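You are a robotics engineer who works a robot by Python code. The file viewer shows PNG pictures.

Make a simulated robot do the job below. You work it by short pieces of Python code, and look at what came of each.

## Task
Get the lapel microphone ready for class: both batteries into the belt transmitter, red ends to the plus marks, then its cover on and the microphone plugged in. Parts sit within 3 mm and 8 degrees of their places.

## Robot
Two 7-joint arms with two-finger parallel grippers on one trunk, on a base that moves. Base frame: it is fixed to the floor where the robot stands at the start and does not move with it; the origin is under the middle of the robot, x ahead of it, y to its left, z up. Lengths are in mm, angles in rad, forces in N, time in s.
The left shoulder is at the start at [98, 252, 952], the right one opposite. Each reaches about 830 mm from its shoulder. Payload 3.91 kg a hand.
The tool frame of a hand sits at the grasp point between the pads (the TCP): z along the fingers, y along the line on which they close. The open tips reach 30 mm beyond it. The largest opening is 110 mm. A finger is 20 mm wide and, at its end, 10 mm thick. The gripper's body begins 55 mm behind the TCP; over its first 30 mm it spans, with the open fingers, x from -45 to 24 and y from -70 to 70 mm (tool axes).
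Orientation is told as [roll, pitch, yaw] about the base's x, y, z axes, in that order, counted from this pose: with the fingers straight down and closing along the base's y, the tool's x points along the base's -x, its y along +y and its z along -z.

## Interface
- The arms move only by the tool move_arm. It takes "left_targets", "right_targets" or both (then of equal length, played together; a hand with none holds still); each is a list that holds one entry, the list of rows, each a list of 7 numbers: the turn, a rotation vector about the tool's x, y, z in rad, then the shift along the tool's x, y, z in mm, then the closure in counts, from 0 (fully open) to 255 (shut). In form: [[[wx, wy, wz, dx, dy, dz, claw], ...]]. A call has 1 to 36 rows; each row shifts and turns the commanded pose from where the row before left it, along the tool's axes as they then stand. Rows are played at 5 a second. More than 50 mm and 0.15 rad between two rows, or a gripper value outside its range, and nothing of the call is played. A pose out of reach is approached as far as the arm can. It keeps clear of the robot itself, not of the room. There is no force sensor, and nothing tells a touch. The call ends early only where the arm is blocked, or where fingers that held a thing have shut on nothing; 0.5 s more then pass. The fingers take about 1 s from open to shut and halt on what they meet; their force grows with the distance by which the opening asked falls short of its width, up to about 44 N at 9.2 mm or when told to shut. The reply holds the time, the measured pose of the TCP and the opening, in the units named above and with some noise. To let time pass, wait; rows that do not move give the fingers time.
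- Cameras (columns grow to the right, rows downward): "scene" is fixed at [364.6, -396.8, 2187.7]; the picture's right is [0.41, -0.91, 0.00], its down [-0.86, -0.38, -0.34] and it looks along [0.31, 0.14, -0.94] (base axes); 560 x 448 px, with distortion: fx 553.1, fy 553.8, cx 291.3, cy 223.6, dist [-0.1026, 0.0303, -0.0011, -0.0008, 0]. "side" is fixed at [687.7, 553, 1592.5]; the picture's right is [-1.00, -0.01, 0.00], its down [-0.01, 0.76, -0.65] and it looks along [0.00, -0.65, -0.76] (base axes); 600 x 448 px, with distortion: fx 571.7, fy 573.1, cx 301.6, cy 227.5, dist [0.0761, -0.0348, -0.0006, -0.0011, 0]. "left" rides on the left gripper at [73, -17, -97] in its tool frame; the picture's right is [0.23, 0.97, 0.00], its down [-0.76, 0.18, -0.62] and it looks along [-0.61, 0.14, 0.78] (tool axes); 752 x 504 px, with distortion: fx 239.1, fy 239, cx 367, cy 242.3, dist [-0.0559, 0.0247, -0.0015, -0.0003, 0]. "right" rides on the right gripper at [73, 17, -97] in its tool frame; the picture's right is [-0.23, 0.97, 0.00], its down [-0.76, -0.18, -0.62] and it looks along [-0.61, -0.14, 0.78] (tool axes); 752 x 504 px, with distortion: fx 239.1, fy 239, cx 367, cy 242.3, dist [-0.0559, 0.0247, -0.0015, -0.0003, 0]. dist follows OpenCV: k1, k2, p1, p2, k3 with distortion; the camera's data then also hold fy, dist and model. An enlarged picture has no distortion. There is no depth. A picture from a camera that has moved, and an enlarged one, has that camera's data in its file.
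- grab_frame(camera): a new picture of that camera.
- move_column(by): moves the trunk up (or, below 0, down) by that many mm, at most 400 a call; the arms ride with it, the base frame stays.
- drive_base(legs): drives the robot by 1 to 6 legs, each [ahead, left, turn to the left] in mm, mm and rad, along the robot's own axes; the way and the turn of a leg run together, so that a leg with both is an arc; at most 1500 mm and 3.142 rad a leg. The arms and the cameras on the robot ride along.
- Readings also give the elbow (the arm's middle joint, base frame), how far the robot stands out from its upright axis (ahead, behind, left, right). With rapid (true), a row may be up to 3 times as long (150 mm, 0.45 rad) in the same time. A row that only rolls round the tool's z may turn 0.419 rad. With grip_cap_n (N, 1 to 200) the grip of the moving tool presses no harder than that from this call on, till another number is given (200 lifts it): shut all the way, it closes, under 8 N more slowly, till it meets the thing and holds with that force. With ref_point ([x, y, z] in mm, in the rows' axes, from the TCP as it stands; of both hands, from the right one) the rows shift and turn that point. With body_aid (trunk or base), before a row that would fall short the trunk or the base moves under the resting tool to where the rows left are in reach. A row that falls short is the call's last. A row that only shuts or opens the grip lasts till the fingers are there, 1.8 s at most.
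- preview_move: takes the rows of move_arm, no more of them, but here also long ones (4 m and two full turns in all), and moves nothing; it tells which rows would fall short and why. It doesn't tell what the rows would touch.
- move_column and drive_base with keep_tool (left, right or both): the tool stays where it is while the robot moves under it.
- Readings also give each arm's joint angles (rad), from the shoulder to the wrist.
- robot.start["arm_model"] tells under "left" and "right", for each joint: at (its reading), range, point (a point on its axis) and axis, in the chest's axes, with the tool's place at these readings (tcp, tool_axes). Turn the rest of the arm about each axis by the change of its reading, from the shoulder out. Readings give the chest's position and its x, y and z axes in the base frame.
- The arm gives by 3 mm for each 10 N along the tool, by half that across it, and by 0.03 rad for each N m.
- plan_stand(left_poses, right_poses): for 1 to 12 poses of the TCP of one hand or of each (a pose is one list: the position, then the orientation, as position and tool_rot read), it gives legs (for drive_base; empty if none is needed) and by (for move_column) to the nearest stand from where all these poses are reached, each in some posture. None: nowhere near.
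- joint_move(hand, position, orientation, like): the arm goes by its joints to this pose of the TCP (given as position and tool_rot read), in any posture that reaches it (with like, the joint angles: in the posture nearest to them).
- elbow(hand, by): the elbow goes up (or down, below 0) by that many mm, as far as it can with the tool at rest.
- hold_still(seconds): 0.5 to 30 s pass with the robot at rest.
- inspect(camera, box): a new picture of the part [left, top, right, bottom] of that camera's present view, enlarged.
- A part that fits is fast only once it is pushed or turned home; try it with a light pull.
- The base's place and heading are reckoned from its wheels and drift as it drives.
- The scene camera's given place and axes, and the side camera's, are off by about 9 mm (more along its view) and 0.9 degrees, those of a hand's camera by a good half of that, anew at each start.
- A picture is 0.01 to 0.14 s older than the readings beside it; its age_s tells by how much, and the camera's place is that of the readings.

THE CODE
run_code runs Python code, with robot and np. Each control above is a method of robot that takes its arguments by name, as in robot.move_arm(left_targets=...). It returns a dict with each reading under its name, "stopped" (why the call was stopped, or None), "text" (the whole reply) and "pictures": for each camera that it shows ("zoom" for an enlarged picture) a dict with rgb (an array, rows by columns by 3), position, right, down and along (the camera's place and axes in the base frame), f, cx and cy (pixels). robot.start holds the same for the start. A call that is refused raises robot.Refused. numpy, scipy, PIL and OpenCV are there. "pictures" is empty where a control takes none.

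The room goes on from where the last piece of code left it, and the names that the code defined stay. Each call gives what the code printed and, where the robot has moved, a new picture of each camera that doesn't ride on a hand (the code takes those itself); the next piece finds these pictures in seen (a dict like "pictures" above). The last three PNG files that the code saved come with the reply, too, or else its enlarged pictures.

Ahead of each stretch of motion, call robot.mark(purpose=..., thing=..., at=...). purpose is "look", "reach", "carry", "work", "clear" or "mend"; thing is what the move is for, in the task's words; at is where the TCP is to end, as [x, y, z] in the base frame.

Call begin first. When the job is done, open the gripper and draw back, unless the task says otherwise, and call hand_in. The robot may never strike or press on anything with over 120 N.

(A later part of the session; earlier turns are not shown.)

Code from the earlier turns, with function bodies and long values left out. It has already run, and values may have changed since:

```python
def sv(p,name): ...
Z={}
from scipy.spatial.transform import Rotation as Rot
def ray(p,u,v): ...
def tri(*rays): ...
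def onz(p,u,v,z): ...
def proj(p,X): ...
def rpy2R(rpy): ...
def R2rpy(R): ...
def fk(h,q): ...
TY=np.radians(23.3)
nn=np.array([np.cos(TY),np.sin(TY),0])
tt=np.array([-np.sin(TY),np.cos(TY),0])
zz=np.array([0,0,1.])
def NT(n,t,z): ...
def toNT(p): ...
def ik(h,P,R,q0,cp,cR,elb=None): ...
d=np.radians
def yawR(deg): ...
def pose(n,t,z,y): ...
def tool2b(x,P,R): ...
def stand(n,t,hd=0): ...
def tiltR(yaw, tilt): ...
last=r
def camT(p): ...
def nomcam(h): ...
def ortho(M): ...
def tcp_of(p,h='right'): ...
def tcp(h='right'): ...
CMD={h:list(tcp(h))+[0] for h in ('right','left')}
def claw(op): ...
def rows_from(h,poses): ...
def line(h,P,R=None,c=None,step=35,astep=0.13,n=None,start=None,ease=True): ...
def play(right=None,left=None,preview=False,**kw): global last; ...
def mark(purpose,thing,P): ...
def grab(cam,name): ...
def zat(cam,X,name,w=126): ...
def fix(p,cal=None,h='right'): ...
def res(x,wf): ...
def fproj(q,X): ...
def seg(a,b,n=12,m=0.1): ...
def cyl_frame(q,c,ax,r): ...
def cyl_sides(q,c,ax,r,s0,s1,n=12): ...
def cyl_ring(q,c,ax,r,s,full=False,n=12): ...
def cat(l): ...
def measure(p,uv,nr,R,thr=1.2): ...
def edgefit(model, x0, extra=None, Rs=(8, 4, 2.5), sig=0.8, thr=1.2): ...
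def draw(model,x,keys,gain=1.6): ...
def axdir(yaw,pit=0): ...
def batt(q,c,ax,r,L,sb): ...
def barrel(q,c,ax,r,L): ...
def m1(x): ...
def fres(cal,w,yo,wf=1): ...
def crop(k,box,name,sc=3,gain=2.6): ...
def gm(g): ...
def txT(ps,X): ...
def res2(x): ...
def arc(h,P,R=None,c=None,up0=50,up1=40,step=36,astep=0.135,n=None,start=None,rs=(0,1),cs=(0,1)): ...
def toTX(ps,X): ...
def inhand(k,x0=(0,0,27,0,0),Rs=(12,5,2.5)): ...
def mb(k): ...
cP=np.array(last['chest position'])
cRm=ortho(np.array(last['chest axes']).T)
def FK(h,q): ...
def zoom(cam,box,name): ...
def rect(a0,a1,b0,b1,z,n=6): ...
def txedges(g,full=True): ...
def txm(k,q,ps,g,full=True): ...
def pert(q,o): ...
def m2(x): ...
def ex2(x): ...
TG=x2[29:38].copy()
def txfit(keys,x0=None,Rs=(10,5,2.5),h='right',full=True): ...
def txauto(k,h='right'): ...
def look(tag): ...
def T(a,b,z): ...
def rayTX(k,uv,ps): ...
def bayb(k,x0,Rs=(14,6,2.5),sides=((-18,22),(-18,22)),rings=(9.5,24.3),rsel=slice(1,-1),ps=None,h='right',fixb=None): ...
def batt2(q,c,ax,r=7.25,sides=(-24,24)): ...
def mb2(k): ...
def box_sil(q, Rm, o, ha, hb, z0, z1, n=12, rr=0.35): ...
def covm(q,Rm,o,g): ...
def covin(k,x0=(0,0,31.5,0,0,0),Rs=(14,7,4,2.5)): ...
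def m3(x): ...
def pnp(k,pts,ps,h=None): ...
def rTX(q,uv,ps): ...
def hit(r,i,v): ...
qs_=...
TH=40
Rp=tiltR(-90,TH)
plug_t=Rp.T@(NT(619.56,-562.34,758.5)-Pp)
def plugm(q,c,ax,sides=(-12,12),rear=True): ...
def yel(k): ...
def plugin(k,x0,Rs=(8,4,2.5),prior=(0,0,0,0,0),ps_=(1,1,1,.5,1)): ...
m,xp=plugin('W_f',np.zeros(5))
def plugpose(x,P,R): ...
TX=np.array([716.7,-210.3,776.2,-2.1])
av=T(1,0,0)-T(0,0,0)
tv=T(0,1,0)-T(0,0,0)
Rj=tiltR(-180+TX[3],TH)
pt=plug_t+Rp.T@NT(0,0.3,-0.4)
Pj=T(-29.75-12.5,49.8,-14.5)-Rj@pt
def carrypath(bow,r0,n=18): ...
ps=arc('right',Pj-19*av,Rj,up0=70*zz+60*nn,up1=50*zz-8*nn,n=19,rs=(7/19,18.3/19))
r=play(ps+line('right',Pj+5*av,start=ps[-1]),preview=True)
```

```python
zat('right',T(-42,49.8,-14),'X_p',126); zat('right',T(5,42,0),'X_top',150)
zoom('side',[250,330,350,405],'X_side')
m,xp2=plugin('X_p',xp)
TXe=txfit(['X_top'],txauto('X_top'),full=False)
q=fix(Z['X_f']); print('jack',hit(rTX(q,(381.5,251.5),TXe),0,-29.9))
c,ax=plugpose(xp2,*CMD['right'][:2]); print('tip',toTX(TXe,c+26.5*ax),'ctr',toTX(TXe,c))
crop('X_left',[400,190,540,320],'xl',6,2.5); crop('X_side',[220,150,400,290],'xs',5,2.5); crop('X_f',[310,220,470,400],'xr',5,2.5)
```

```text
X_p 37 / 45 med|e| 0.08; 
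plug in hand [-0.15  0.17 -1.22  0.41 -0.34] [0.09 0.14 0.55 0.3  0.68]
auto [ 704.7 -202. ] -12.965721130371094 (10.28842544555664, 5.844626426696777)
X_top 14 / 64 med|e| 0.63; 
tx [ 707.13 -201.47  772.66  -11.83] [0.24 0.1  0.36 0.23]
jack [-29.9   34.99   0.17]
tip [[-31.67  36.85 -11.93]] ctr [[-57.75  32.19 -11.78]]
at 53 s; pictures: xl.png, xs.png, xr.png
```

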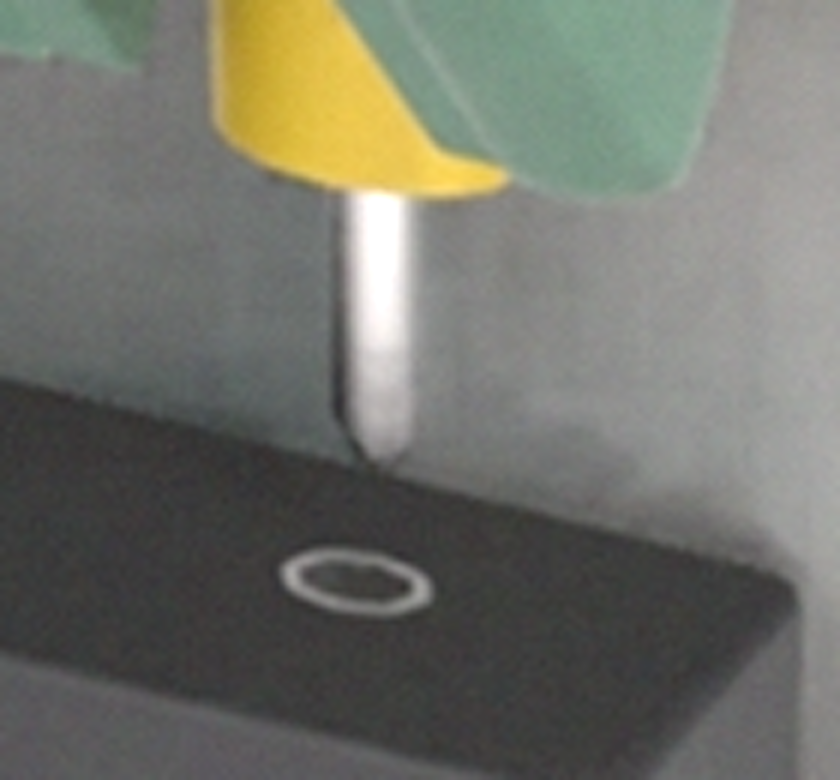

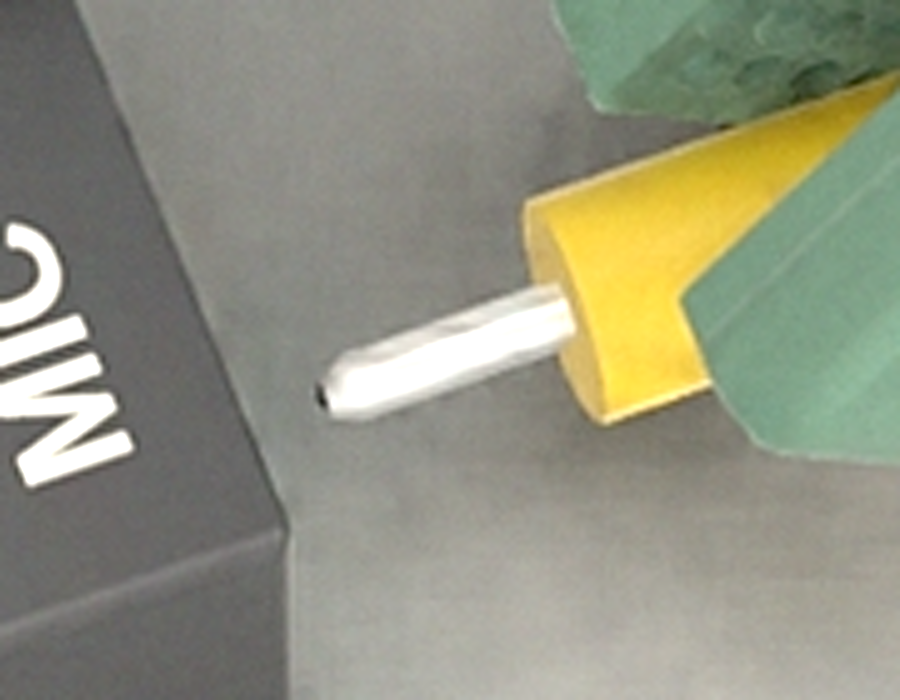

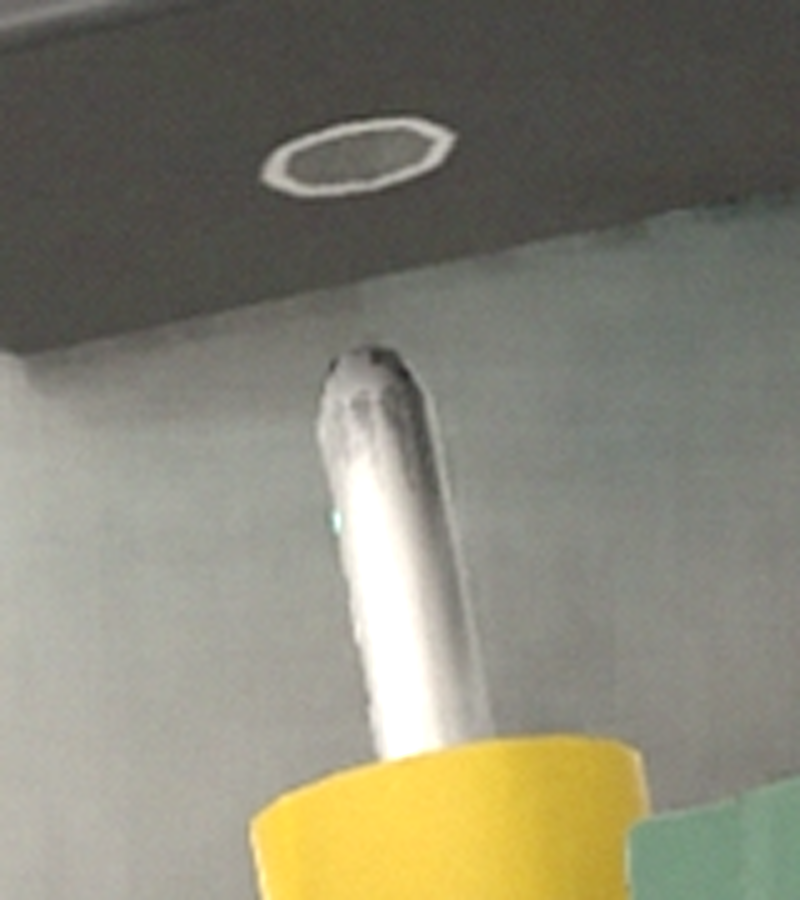

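```python
TXe=txfit(['X_top'],TX,Rs=(16,8,4,2.5),full=False)
qr=fix(Z['xr']); Jr=hit(rTX(qr,(359,157),TXe),0,-29.9); print('jack',Jr, 'corner',hit(rTX(fix(Z['X_f']),(263,235),TXe),2,-.3),'bottom',hit(rTX(fix(Z['X_f']),(310,291),TXe),2,-27))
c,ax=plugpose(xp2,*CMD['right'][:2]); print('tip',toTX(TXe,c+26.5*ax),'ctr',toTX(TXe,c))
ql=pnp('X_left',[((-11.5,-32.4,.3),(100.5,294)),((11.5,-32.4,.3),(116,377.5)),((-11.5,32.5,.3),(373,359.5)),((-29.7,-35,-.2),(80,221)),((-29.7,-35,-27),(140,186)),((-29.7,64,-27),(535,287)),((29.7,-35,-.2),(118,436))],TXe)
def sub(q,k): 
    q=dict(q); q.update({a:Z[k][a] for a in('f','cx','cy')}); return q
ql=sub(ql,'xl'); print('jack left',hit(rTX(ql,(357,581),TXe),0,-29.9))
print('jack tri',tri(rTX(ql,(357,581),TXe),rTX(qr,(359,157),TXe)))
# side camera by edge fit on the label
q0=dict(Z['X_side']); q0.update({a:qs_[a] for a in('position','right','down','along')})
ms=lambda o:[txm('X_side',pert(q0,np.r_[o,0,0,0]),TXe,TG,False)]
o,_=edgefit(ms,np.zeros(3),lambda o:o/3,Rs=(6,3,2.5)); qsd=sub(pert(q0,np.r_[o,0,0,0]),'xs'); print(o,'corner',hit(rTX(qsd,(287,531),TXe),2,-.3))
J=np.array([-29.9,49.8,-14.5])
def shifted(q,uvJ,uv):
    o,dd=rTX(q,uvJ,TXe); off=J-(o+dd*((J-o)@dd)); o2,d2=rTX(q,uv,TXe); return o2+off,d2
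rl=shifted(ql,(357,581),(376,464)); rr=shifted(qr,(359,157),(367,352)); rs_=rTX(qsd,(323,396),TXe)
print('tip l+r',tri(rl,rr)); print('tip s+r',tri(rs_,rr)); print('all',tri(rl,rr,rs_))
for nm,r_ in (('l',shifted(ql,(357,581),(374,192))),('r',shifted(qr,(359,157),(433,748))),('s',rTX(qsd,(567,311),TXe))): print(nm,hit(r_,2,-14.5),hit(r_,2,-13.5))
for nm,r_ in (('l',rl),('r',rr),('s',rs_)): print(nm,hit(r_,2,-14.5),hit(r_,2,-13.5))
```

```text
X_top 64 / 64 med|e| 0.15; 
tx [ 718.27 -210.48  774.81   -1.9 ] [0.14 0.02 0.18 0.09]
jack [-29.9   49.71 -15.64] corner [-29.37  64.24  -0.3 ] bottom [-29.76  63.86 -27.  ]
tip [[-36.27  50.4  -14.08]] ctr [[-62.77  50.3  -13.92]]
X_left [ 3.06  0.42 -6.14 -0.1  -0.12  0.33] [ 1.7  0.   0.6  0.6  0.3  0.7 -0.4 -2.  -0.9 -0.3 -1.3  0.2 -0.1  0.9]
jack left [-29.9   48.52 -15.65]
jack tri (array([-30.93,  49.41, -13.14]), [0.13717052825929835, 0.13717052825928197])
X_side 64 / 64 med|e| 0.25; 
[ 1.39 -1.82 -3.72] corner [-29.41  64.19  -0.3 ]
tip l+r (array([-35.69,  50.65, -14.33]), [0.21252241414362028, 0.2125224141435839])
tip s+r (array([-36.09,  50.75, -14.44]), [0.26557391336217984, 0.26557391336222363])
all (array([-35.96,  50.83, -14.01]), [0.31960781668005567, 0.2855313749085288, 0.3903005066586341])
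l [-47.27  50.61 -14.5 ] [-47.69  50.95 -13.5 ]
r [-48.22  50.72 -14.5 ] [-48.46  50.61 -13.5 ]
s [-50.01  51.16 -14.5 ] [-49.83  51.65 -13.5 ]
l [-35.39  50.62 -14.5 ] [-35.85  50.97 -13.5 ]
r [-35.85  50.6  -14.5 ] [-36.17  50.49 -13.5 ]
s [-36.29  50.92 -14.5 ] [-36.12  51.4  -13.5 ]
at 53 s; pictures: none, as the robot has not moved
```

```python
RL=Rot.from_rotvec(d(15)*tv).as_matrix()@yawR(-90+TX[3])
PL=T(29.75+1.2,49.8,-13.5)-RL@np.array([0,-10,30]); print(toNT(PL))
pl=arc('left',PL+6*av+3*zz,RL,255,up0=80*nn-30*zz,up1=25*nn+25*tt+80*zz,n=13,rs=(0,12/13),cs=(0,.7))
pl+=line('left',PL,n=1,start=pl[-1])
r=play(left=pl,preview=True)
print([toNT(P).round() for P,R,c in pl])
if 'every row' in r['text']:
    mark('reach','belt transmitter',PL)
    play(left=pl)
    zat('right',T(15,45,0),'Y_top',170)
    zoom('side',[215,310,345,420],'Y_side')
    zat('left',T(5,50,-5),'Y_left',220)
```

```text
[ 766.87 -162.31  789.09]
every row is in reach
[array([ 608.,  -14., 1019.]), array([ 630.,  -19., 1008.]), array([654., -29., 992.]), array([676., -41., 975.]), array([696., -55., 957.]), array([714., -70., 938.]), array([731., -85., 918.]), array([ 746., -101.,  897.]), array([ 759., -117.,  875.]), array([ 769., -133.,  852.]), array([ 775., -148.,  826.]), array([ 775., -159.,  803.]), array([ 773., -163.,  792.]), array([ 767., -162.,  789.])]
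left cmd [ 766.87 -162.31  789.09] is [ 767.06 -163.31  789.  ] rot err deg [-0.29  0.1   0.13] open 0.4 q [2.26, 0.059, -1.539, 1.058, 1.792, -1.754, -0.583]
t 56.7 stopped None
at 57 s; pictures: scene, side, Y_top.png, Y_side.png, Y_left.png
```

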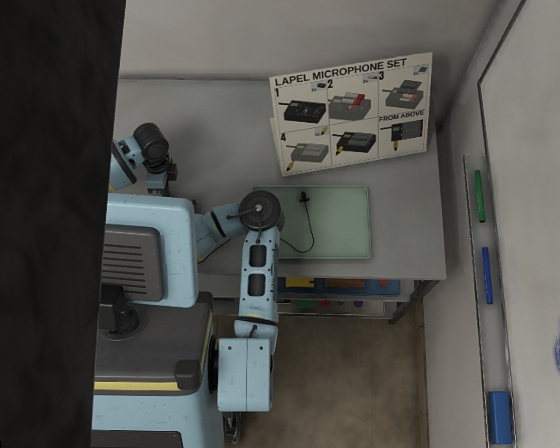

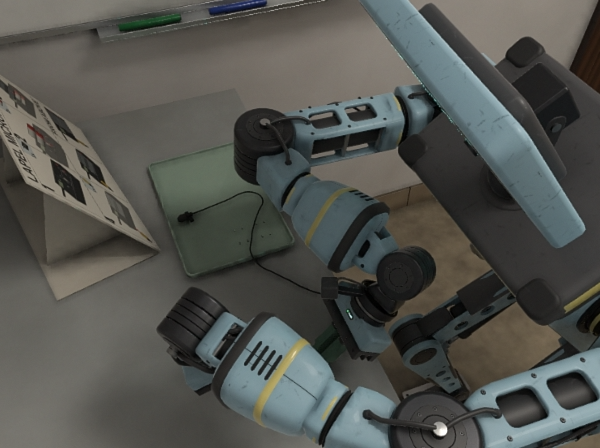

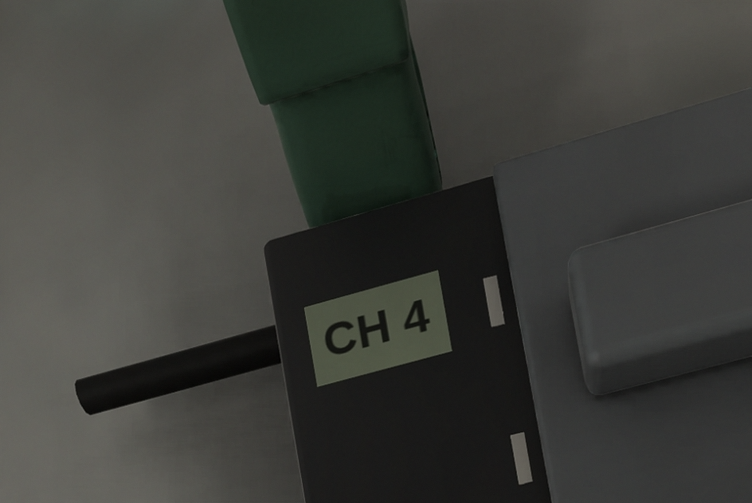

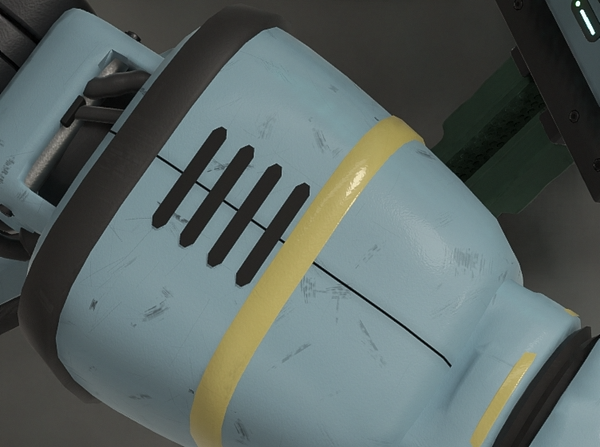

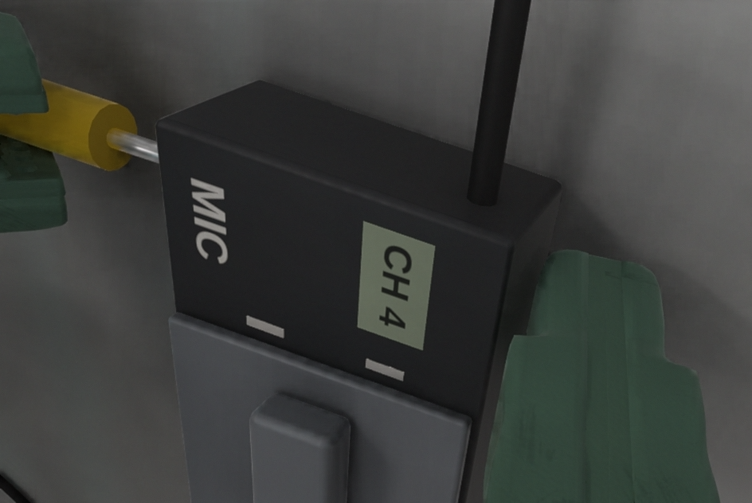

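```python
TXy=txfit(['Y_top'],TXe,Rs=(10,5,2.5),full=False)
assert np.linalg.norm(TXy[:2]-TXe[:2])<1
P0=CMD['right'][0]-0.8*tv
mark('work','microphone plug',P0+25*av)
ps=line('right',P0+3.5*av,n=1); ps+=line('right',P0+9.5*av,n=3,start=ps[-1])
play(ps)
def plook(tag,dx=0):
    global xp2
    zat('right',T(5,42,0),tag+'_top',150); zat('right',T(-38,49.8,-14),tag+'_p',140); zat('left',T(0,50,-5),tag+'_left',220)
    m,xp2=plugin(tag+'_p',xp2)
    t=txfit([tag+'_top'],TXy+np.array([dx,0,0,0]),Rs=(24,12,5,2.5),full=False)
    c,ax=plugpose(xp2,*CMD['right'][:2]); print('barrel front',toTX(t,c+12.5*ax)); return t
t=plook('Z1')
```

```text
Y_top 64 / 64 med|e| 0.07; 
tx [ 718.   -210.68  775.08   -2.18] [0.16 0.03 0.2  0.1 ]
right cmd [ 648.28 -158.76  787.06] is [ 647.77 -158.12  790.15] rot err deg [ 0.2  -0.16  0.34] open 10.3 q [2.316, 0.169, -1.689, 2.171, -2.197, 1.756, 2.011]
t 57.7 stopped None
Z1_p 44 / 45 med|e| 0.14; 
plug in hand [-0.05  0.12 -0.89  0.37 -0.15] [0.07 0.11 0.39 0.3  0.66]
Z1_top 64 / 64 med|e| 0.14; 
tx [ 718.86 -210.92  774.76   -2.7 ] [0.13 0.02 0.18 0.09]
barrel front [[-42.13  49.24 -13.58]]
at 58 s; pictures: scene, side, Z1_top.png, Z1_p.png, Z1_left.png
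```

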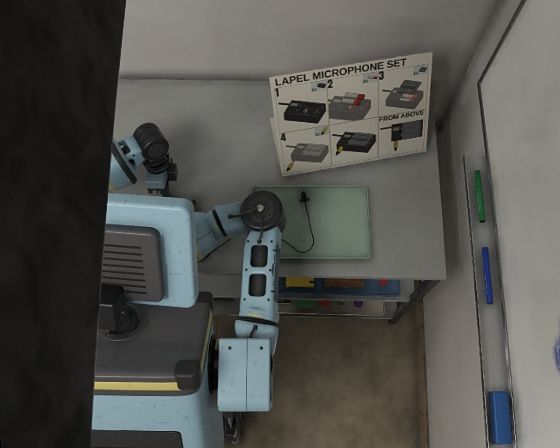

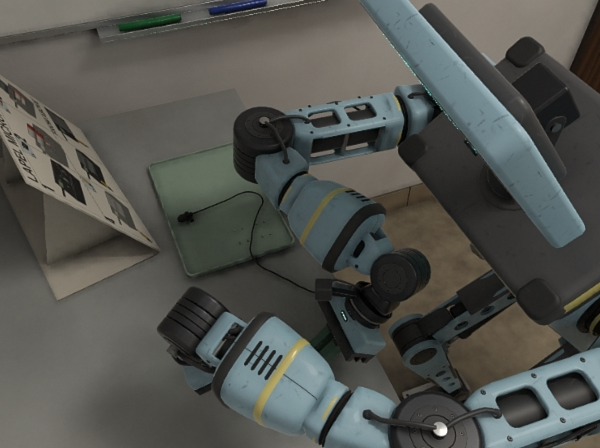

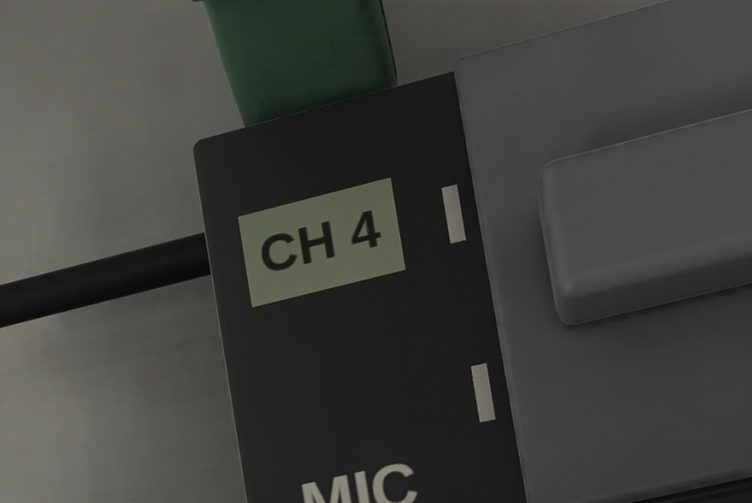

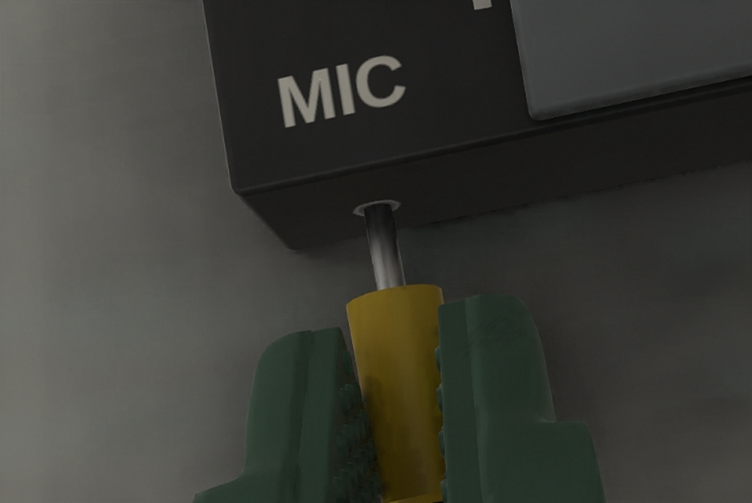

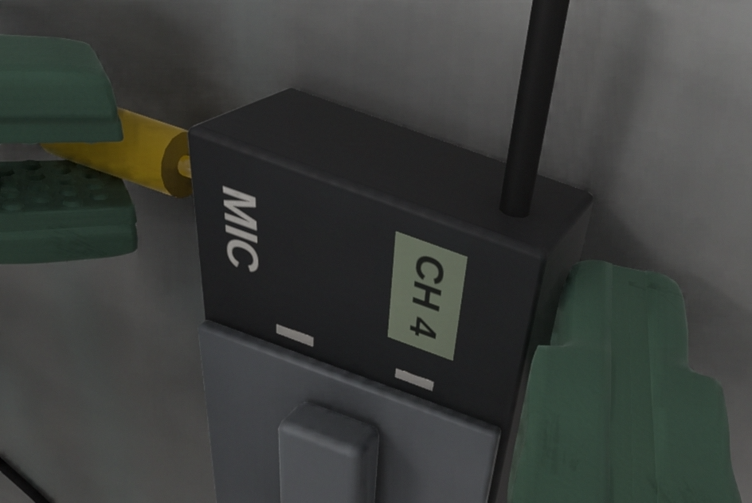

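```python
P1=CMD['right'][0]
play(line('right',P1+17.5*av+0.2*tv-0.8*zz,n=6))
t=plook('Z2',6)
```

```text
right cmd [ 665.78 -159.2   786.26] is [ 661.87 -157.61  789.01] rot err deg [0.17 0.06 0.47] open 10.3 q [2.314, 0.188, -1.689, 2.136, -2.206, 1.721, 1.963]
t 59.3 stopped None
Z2_p 43 / 45 med|e| 0.16; 
plug in hand [-0.09  0.11 -0.79  0.31  0.18] [0.07 0.11 0.39 0.3  0.66]
Z2_top 64 / 64 med|e| 0.07; 
tx [ 725.04 -211.12  774.41   -3.41] [0.12 0.02 0.17 0.09]
barrel front [[-31.44  49.17 -13.86]]
at 59 s; pictures: scene, side, Z2_top.png, Z2_p.png, Z2_left.png
```

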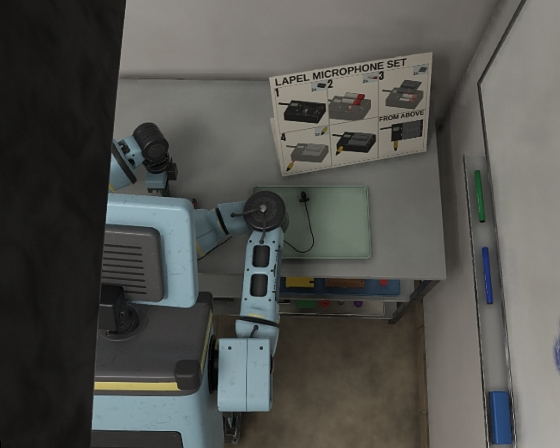

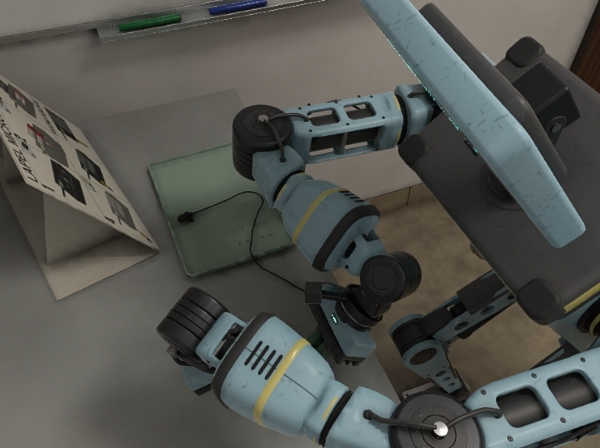

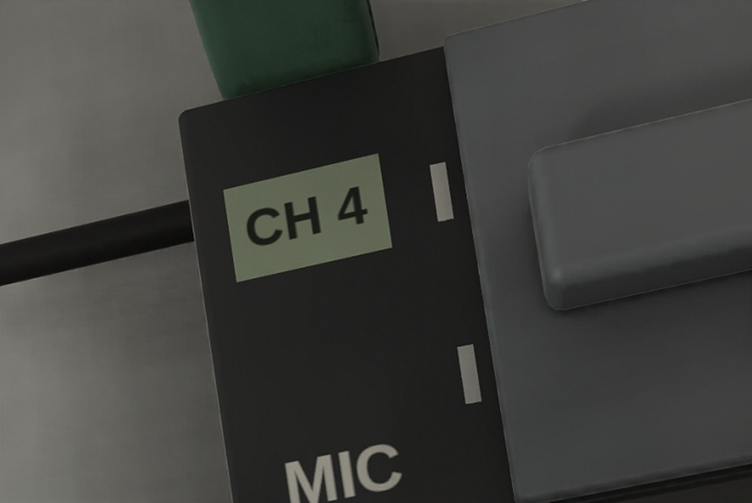

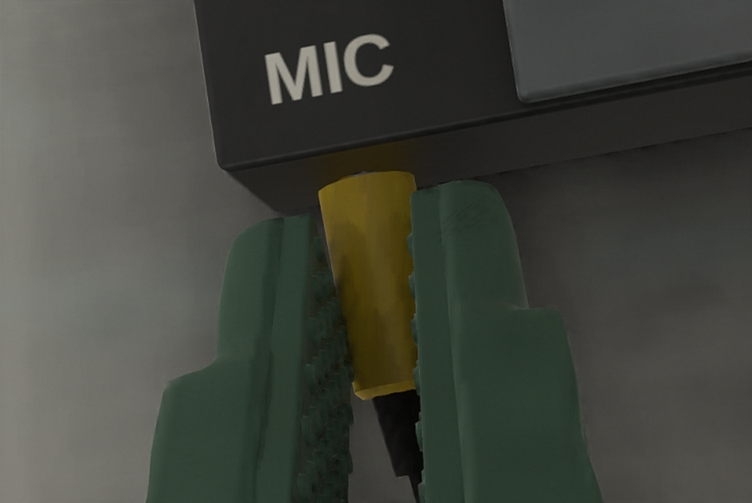

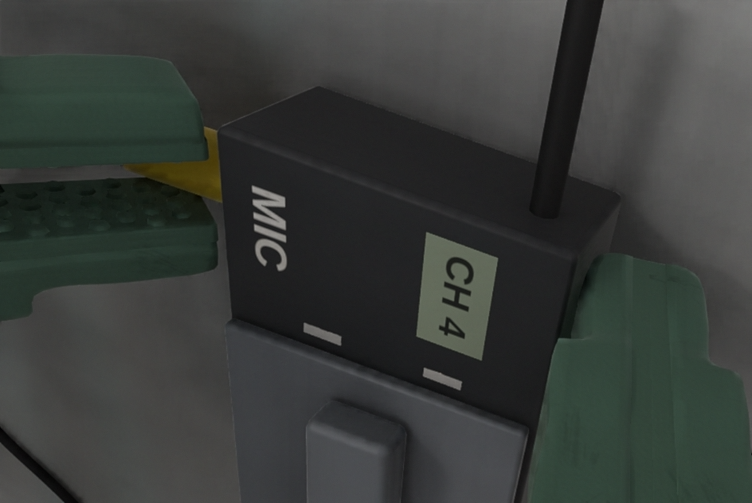

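```python
play(line('right',P1+22*av+0.2*tv-1.2*zz,n=2))
t=plook('Z3',10.5)
print(last['left_position'],toNT(tcp('left')[0]))
```

```text
right cmd [ 670.27 -159.36  785.86] is [ 664.59 -159.17  790.23] rot err deg [-0.02  0.3   0.4 ] open 10.3 q [2.314, 0.19, -1.688, 2.126, -2.203, 1.716, 1.955]
t 60.0 stopped None
Z3_p 45 / 45 med|e| 0.17; 
plug in hand [-0.07  0.01 -0.54  0.17  0.19] [0.07 0.11 0.38 0.31 0.67]
Z3_top 64 / 64 med|e| 0.07; 
tx [ 728.4  -211.19  774.53   -2.94] [0.12 0.02 0.17 0.09]
barrel front [[-30.    49.33 -14.12]]
[772.4, 155.8, 789.3] [ 770.58 -163.52  789.13]
at 60 s; pictures: scene, side, Z3_top.png, Z3_p.png, Z3_left.png
```

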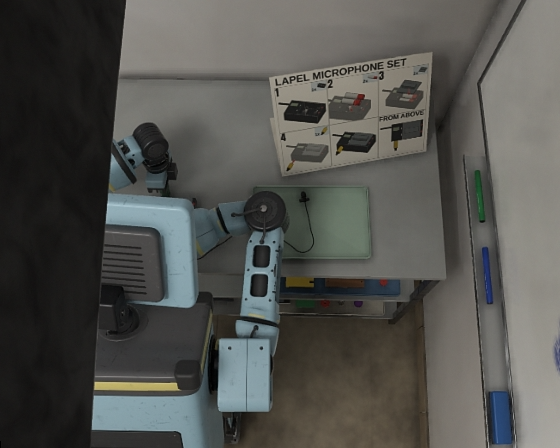

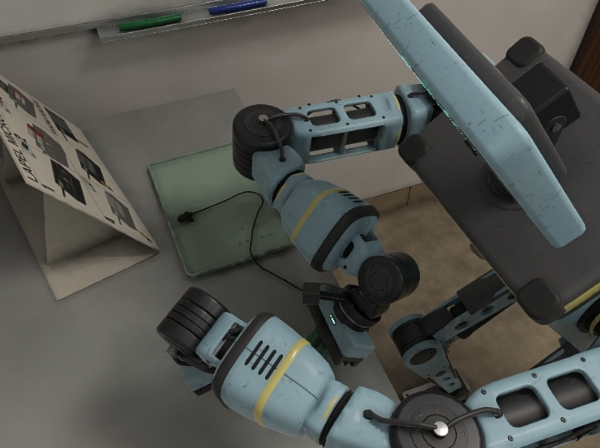

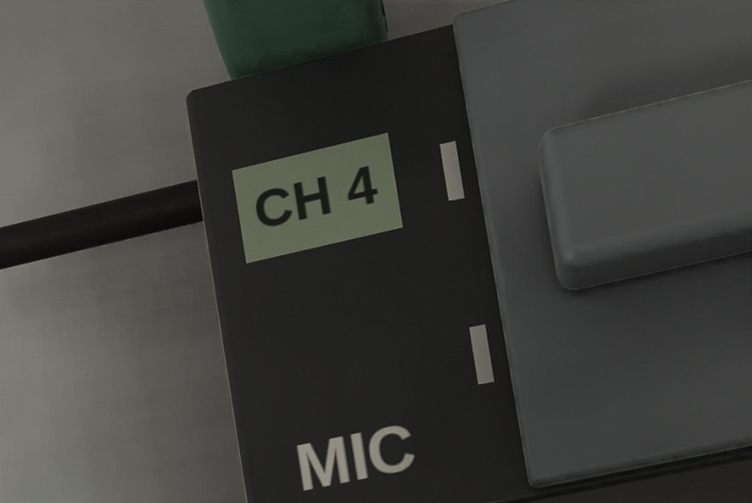

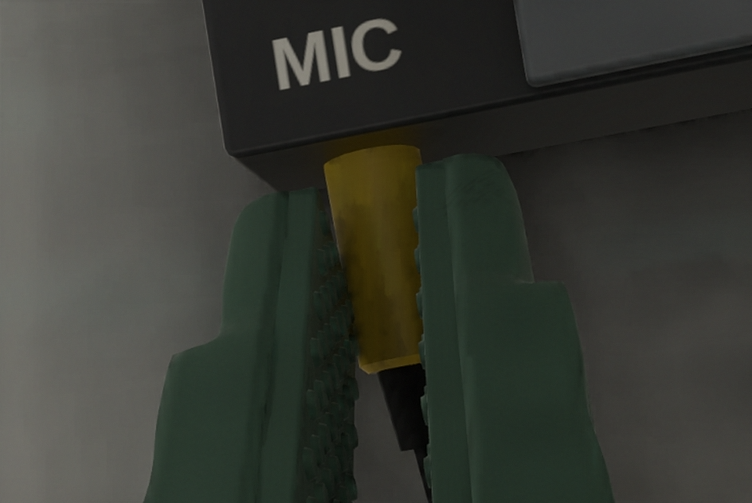

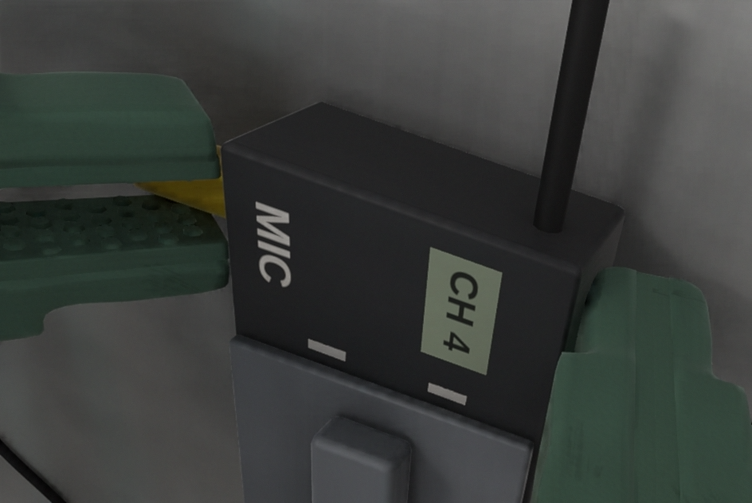

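```python
mark('work','microphone plug',P1+9*av)
play(line('right',P1+9*av+0.1*tv-0.3*zz,n=3))
t=plook('Z4',-2.5)
```

```text
right cmd [ 657.28 -158.99  786.76] is [ 657.88 -158.73  788.63] rot err deg [-0.   -0.44  0.27] open 10.3 q [2.311, 0.18, -1.689, 2.149, -2.211, 1.74, 1.983]
t 61.1 stopped None
Z4_p 44 / 45 med|e| 0.14; 
plug in hand [-0.05  0.05 -0.58  0.28  0.2 ] [0.07 0.11 0.38 0.3  0.66]
Z4_top 64 / 64 med|e| 0.15; 
tx [ 717.12 -210.28  774.71   -1.41] [0.12 0.02 0.18 0.09]
barrel front [[-30.32  49.55 -13.44]]
at 61 s; pictures: scene, side, Z4_top.png, Z4_p.png, Z4_left.png
```

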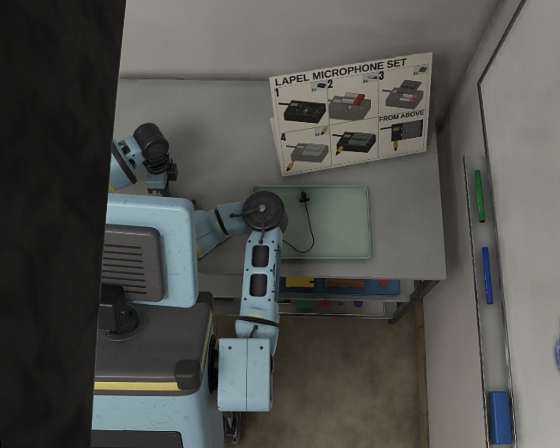

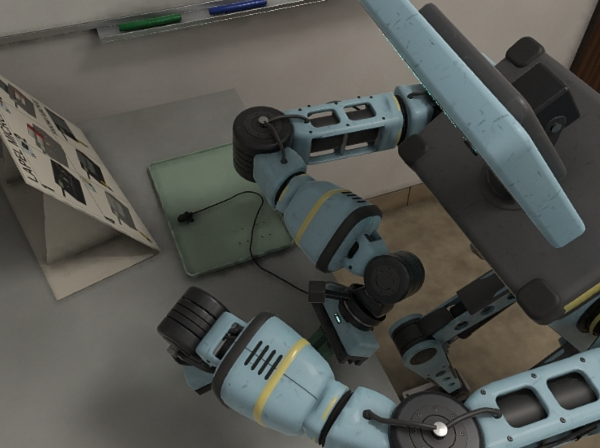

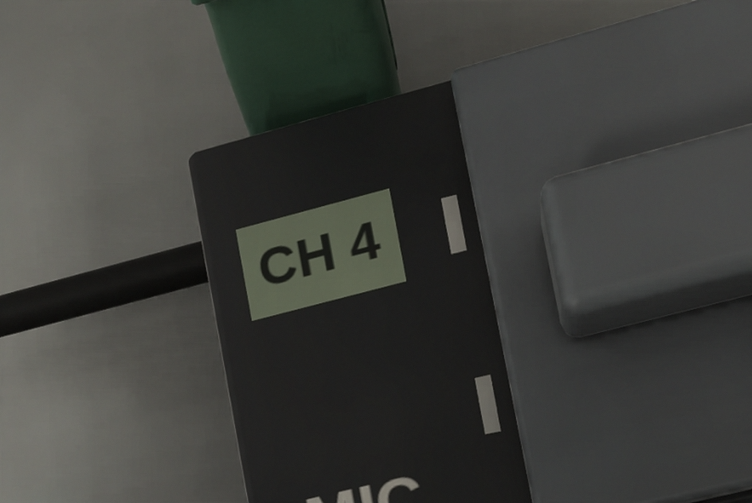

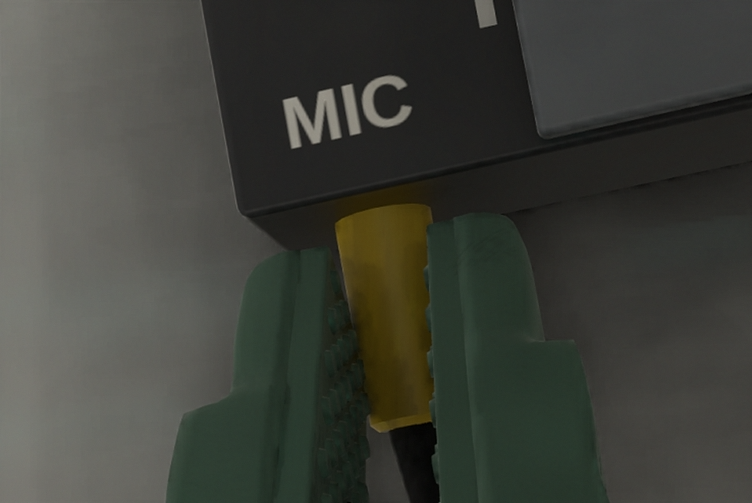

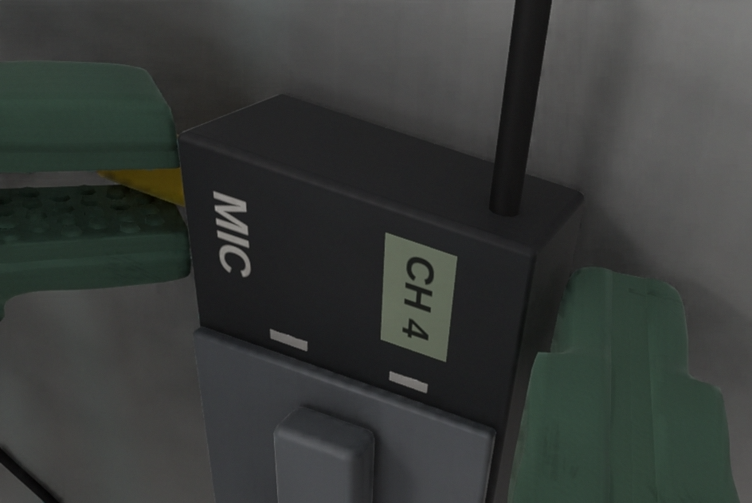

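```python
Pr_,Rr_,_=CMD['right']
p0=[(Pr_,Rr_,claw(30))]
pr=arc('right',Pr_+105*zz-20*tt,Rr_,claw(90),up0=50,up1=-20,n=6,start=p0[-1],cs=(0.3,1))
pl=arc('left',PL+115*zz+90*tt-10*nn,yawR(-80),claw(90),up0=50*zz+12*nn,up1=-20*zz-25*tt,n=6,cs=(0.34,1))
r=play(right=p0+pr,left=[tuple(CMD['left'])]+pl,preview=True)
if 'every row' in r['text']:
    mark('clear','microphone plug',pr[-1][0])
    play(right=p0)
    assert last['right_opening']>25
    play(right=pr,left=pl)
    zat('right',T(-20,25,-5),'fin_r',200); zat('left',T(-20,20,-5),'fin_l',200); grab('right','fin_full')
```

```text
every row is in reach
right cmd [ 657.28 -158.99  786.76] is [ 656.94 -158.32  788.87] rot err deg [0.02 0.08 0.32] open 30.1 q [2.309, 0.182, -1.688, 2.145, -2.206, 1.737, 1.977]
t 61.6 stopped None
right cmd [ 657.28 -178.99  891.76] is [ 658.29 -179.15  894.11] rot err deg [ 0.18  0.09 -0.13] open 90.1 q [2.532, 0.264, -1.525, 2.162, -1.927, 1.752, 1.892]
left cmd [756.87 -72.31 904.09] is [756.39 -71.49 903.8 ] rot err deg [-0.05 -0.08  0.04] open 90.3 q [2.471, 0.391, -1.477, 1.489, 1.773, -1.765, -0.269]
t 63.3 stopped None
at 63 s; pictures: scene, side, fin_r.png, fin_l.png, fin_full.png
```

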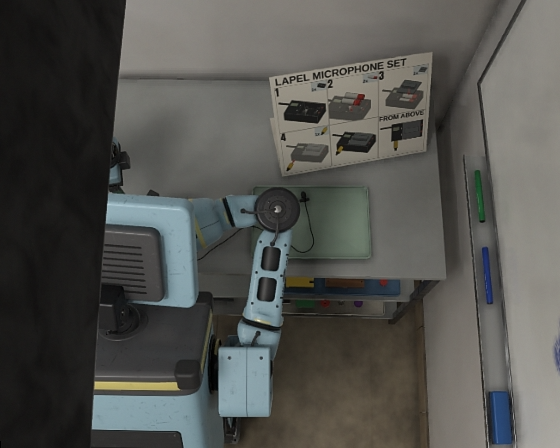

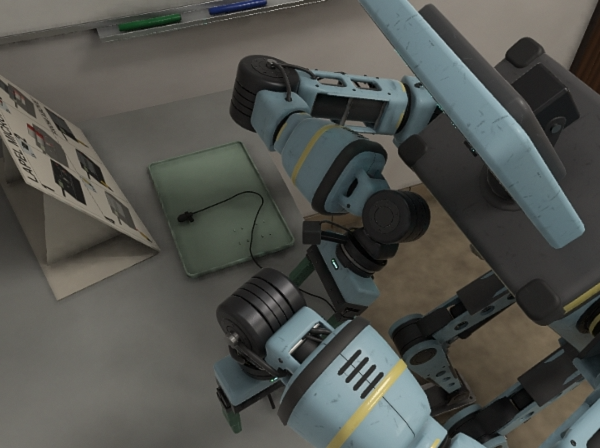

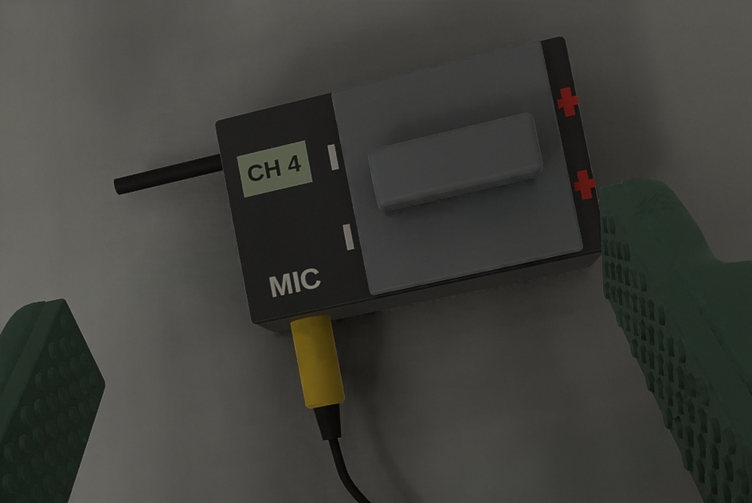

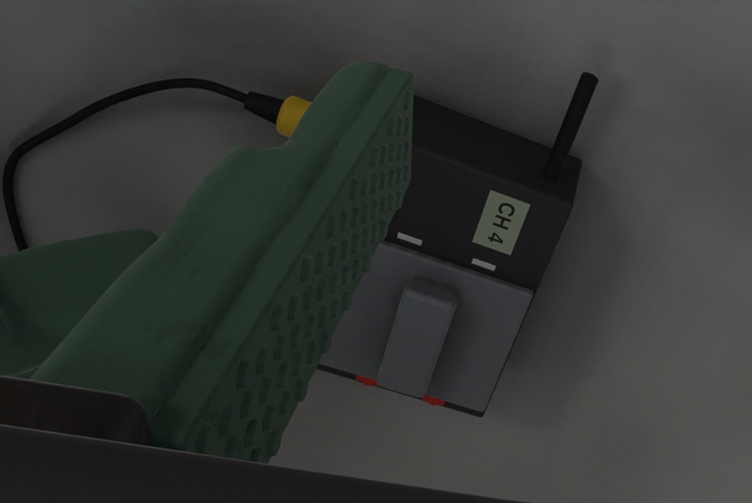

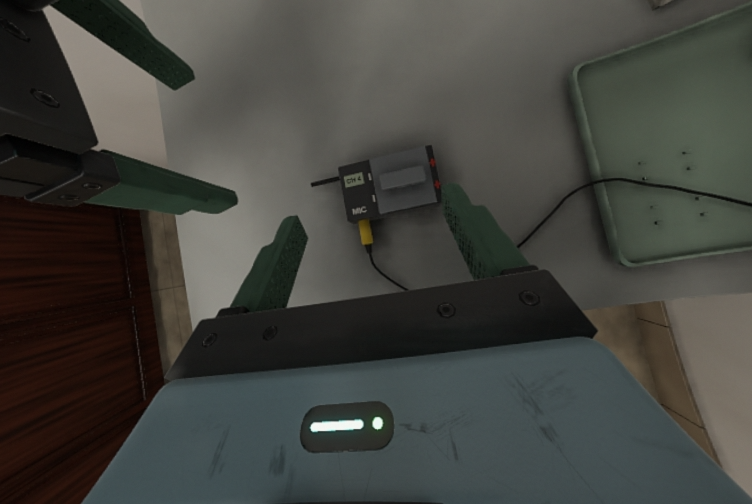

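```python
zat('right',T(-15,35,-5),'fin2',126)
t=txfit(['fin2'],np.array([716.5,-210.3,775.5,-1.5]),Rs=(14,7,4,2.5),full=False)
q=fix(Z['fin2'])
mc=lambda x:[('fin2',q,*covm(q,Rot.from_euler('z',TY+d(t[3]+x[3])).as_matrix(),txT(t,x[:3])[0],[29,29,2.5,7.8,21.5,9]))]
print('cover',edgefit(mc,[0,.7,3,0],Rs=(8,4,2.5),thr=.7))
yel('fin2')
def mp(x):
    c=txT(t,x[:3])[0]; ax=axdir(t[3]+x[3]); return [('fin2',q,*cat(cyl_sides(q,c,ax,6,-12,12,16)+[cyl_ring(q,c,ax,6,12.5)]))]
print('plug (home: -42.3, 49.7, -14)',edgefit(mp,[-42.3,49.7,-14,0],lambda x:[(x[2]+14)/.3],Rs=(10,5,2.5),thr=.7))
zoom('side',[135,130,305,290],'fin_tray')
```

```text
fin2 64 / 64 med|e| 0.06; 
tx [ 717.24 -209.98  775.71   -1.11] [0.16 0.06 0.42 0.12]
fin2 73 / 104 med|e| 0.12; 
cover (array([-0.17,  0.6 ,  4.78,  0.13]), array([0.05, 0.02, 0.19, 0.09]))
fin2 44 / 44 med|e| 0.28; 
plug (home: -42.3, 49.7, -14) (array([-42.57,  49.57, -14.15,  -0.21]), array([0.06, 0.05, 0.29, 0.28]))
at 63 s; pictures: fin2.png, fin_tray.png
```

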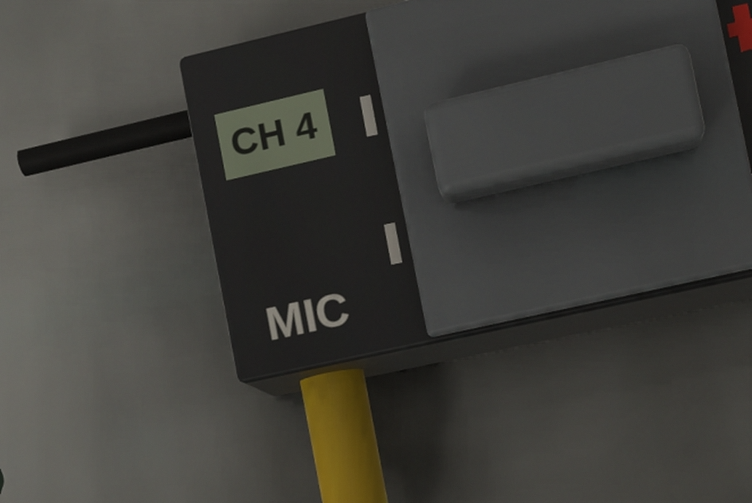

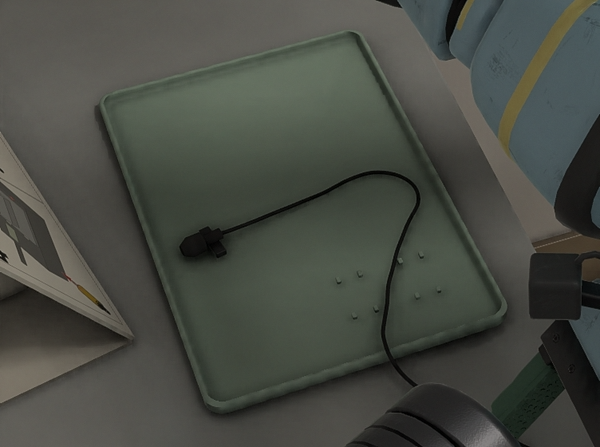

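```python
t4=np.array([717.12,-210.28,774.71,-1.41])
qlz=pnp('Z4_left',[((6,59.5,.3),(385,232)),((18,59.5,.3),(457,255)),((18,39.5,.3),(446,361)),((6,39.5,.3),(381,339)),((-11.5,32.5,.3),(289,341)),((11.5,32.5,.3),(408,381))],t4)
ms=lambda o:[txm('Z4_left',pert(qlz,o),t4,TG,False)]
o,_=edgefit(ms,np.zeros(6),lambda o:o/np.array([3,3,3,.4,.4,.4]),Rs=(4,2.5)); qlz=pert(qlz,o)
print('left: tx corners',hit(rTX(qlz,(178,134),t4),2,-.3),hit(rTX(qlz,(535,250),t4),2,-.3))
print('near top corner',tri(rTX(qlz,(194,332),t4),rTX(fix(Z['Z4_p']),(537,131),t4)))
print('near low corner',tri(rTX(qlz,(199,326),t4),rTX(fix(Z['Z4_p']),(539,139),t4)))
print('far top corner',tri(rTX(qlz,(495,433),t4),rTX(fix(Z['Z4_top']),(451,73),t4)))
print('tx near corner',tri(rTX(qlz,(178,134),t4),rTX(fix(Z['Z4_p']),(239,215),t4)),'tx far corner',tri(rTX(qlz,(535,250),t4),rTX(fix(Z['Z4_top']),(189,154),t4)))
crop('Z4_left',[160,290,540,503],'g1',3,2.6); crop('X_f',[440,60,752,240],'g2',3,3.2)
```

```text
Z4_left [ 1.02 -0.57 -5.28  0.11 -0.17 -0.16] [ 0.3 -0.2 -0.3  0.3 -0.1 -0.3 -0.1 -0.3 -0.  -0.2  0.3  0.6]
Z4_left 64 / 64 med|e| 0.11; 
left: tx corners [-29.43  63.83  -0.3 ] [29.9  64.33 -0.3 ]
near top corner (array([-28.39,  29.4 ,   3.01]), [0.1578051505393612, 0.1578051505393613])
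near low corner (array([-28.81,  29.36,   1.04]), [0.08381753948792663, 0.0838175394879005])
far top corner (array([29.  , 29.34,  1.83]), [0.004212345959482532, 0.004212345959482483])
tx near corner (array([-29.45,  64.06,  -0.18]), [0.21589536326365524, 0.21589536326364667]) tx far corner (array([29.84, 63.96, -0.77]), [0.13125724480106557, 0.13125724480106427])
at 63 s; pictures: g1.png, g2.png
```

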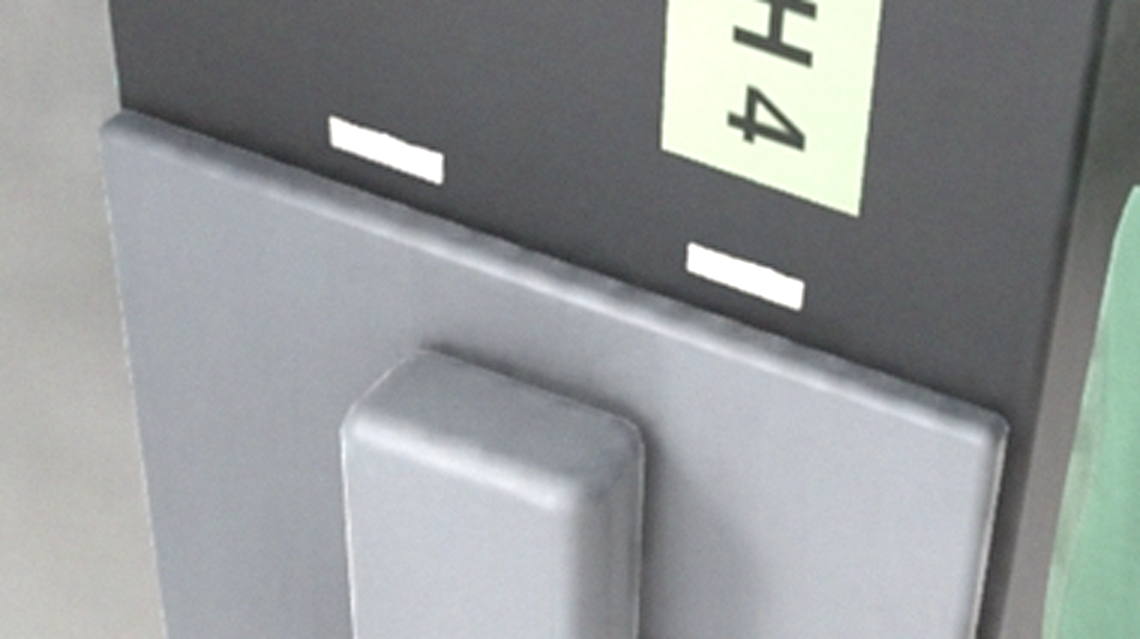

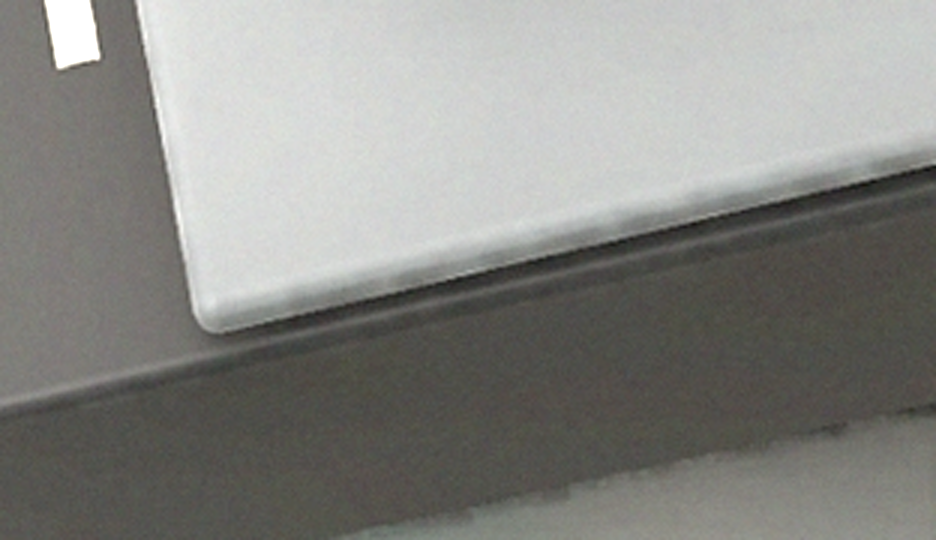

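Request:
hand_in()

```text
Handed in.
```

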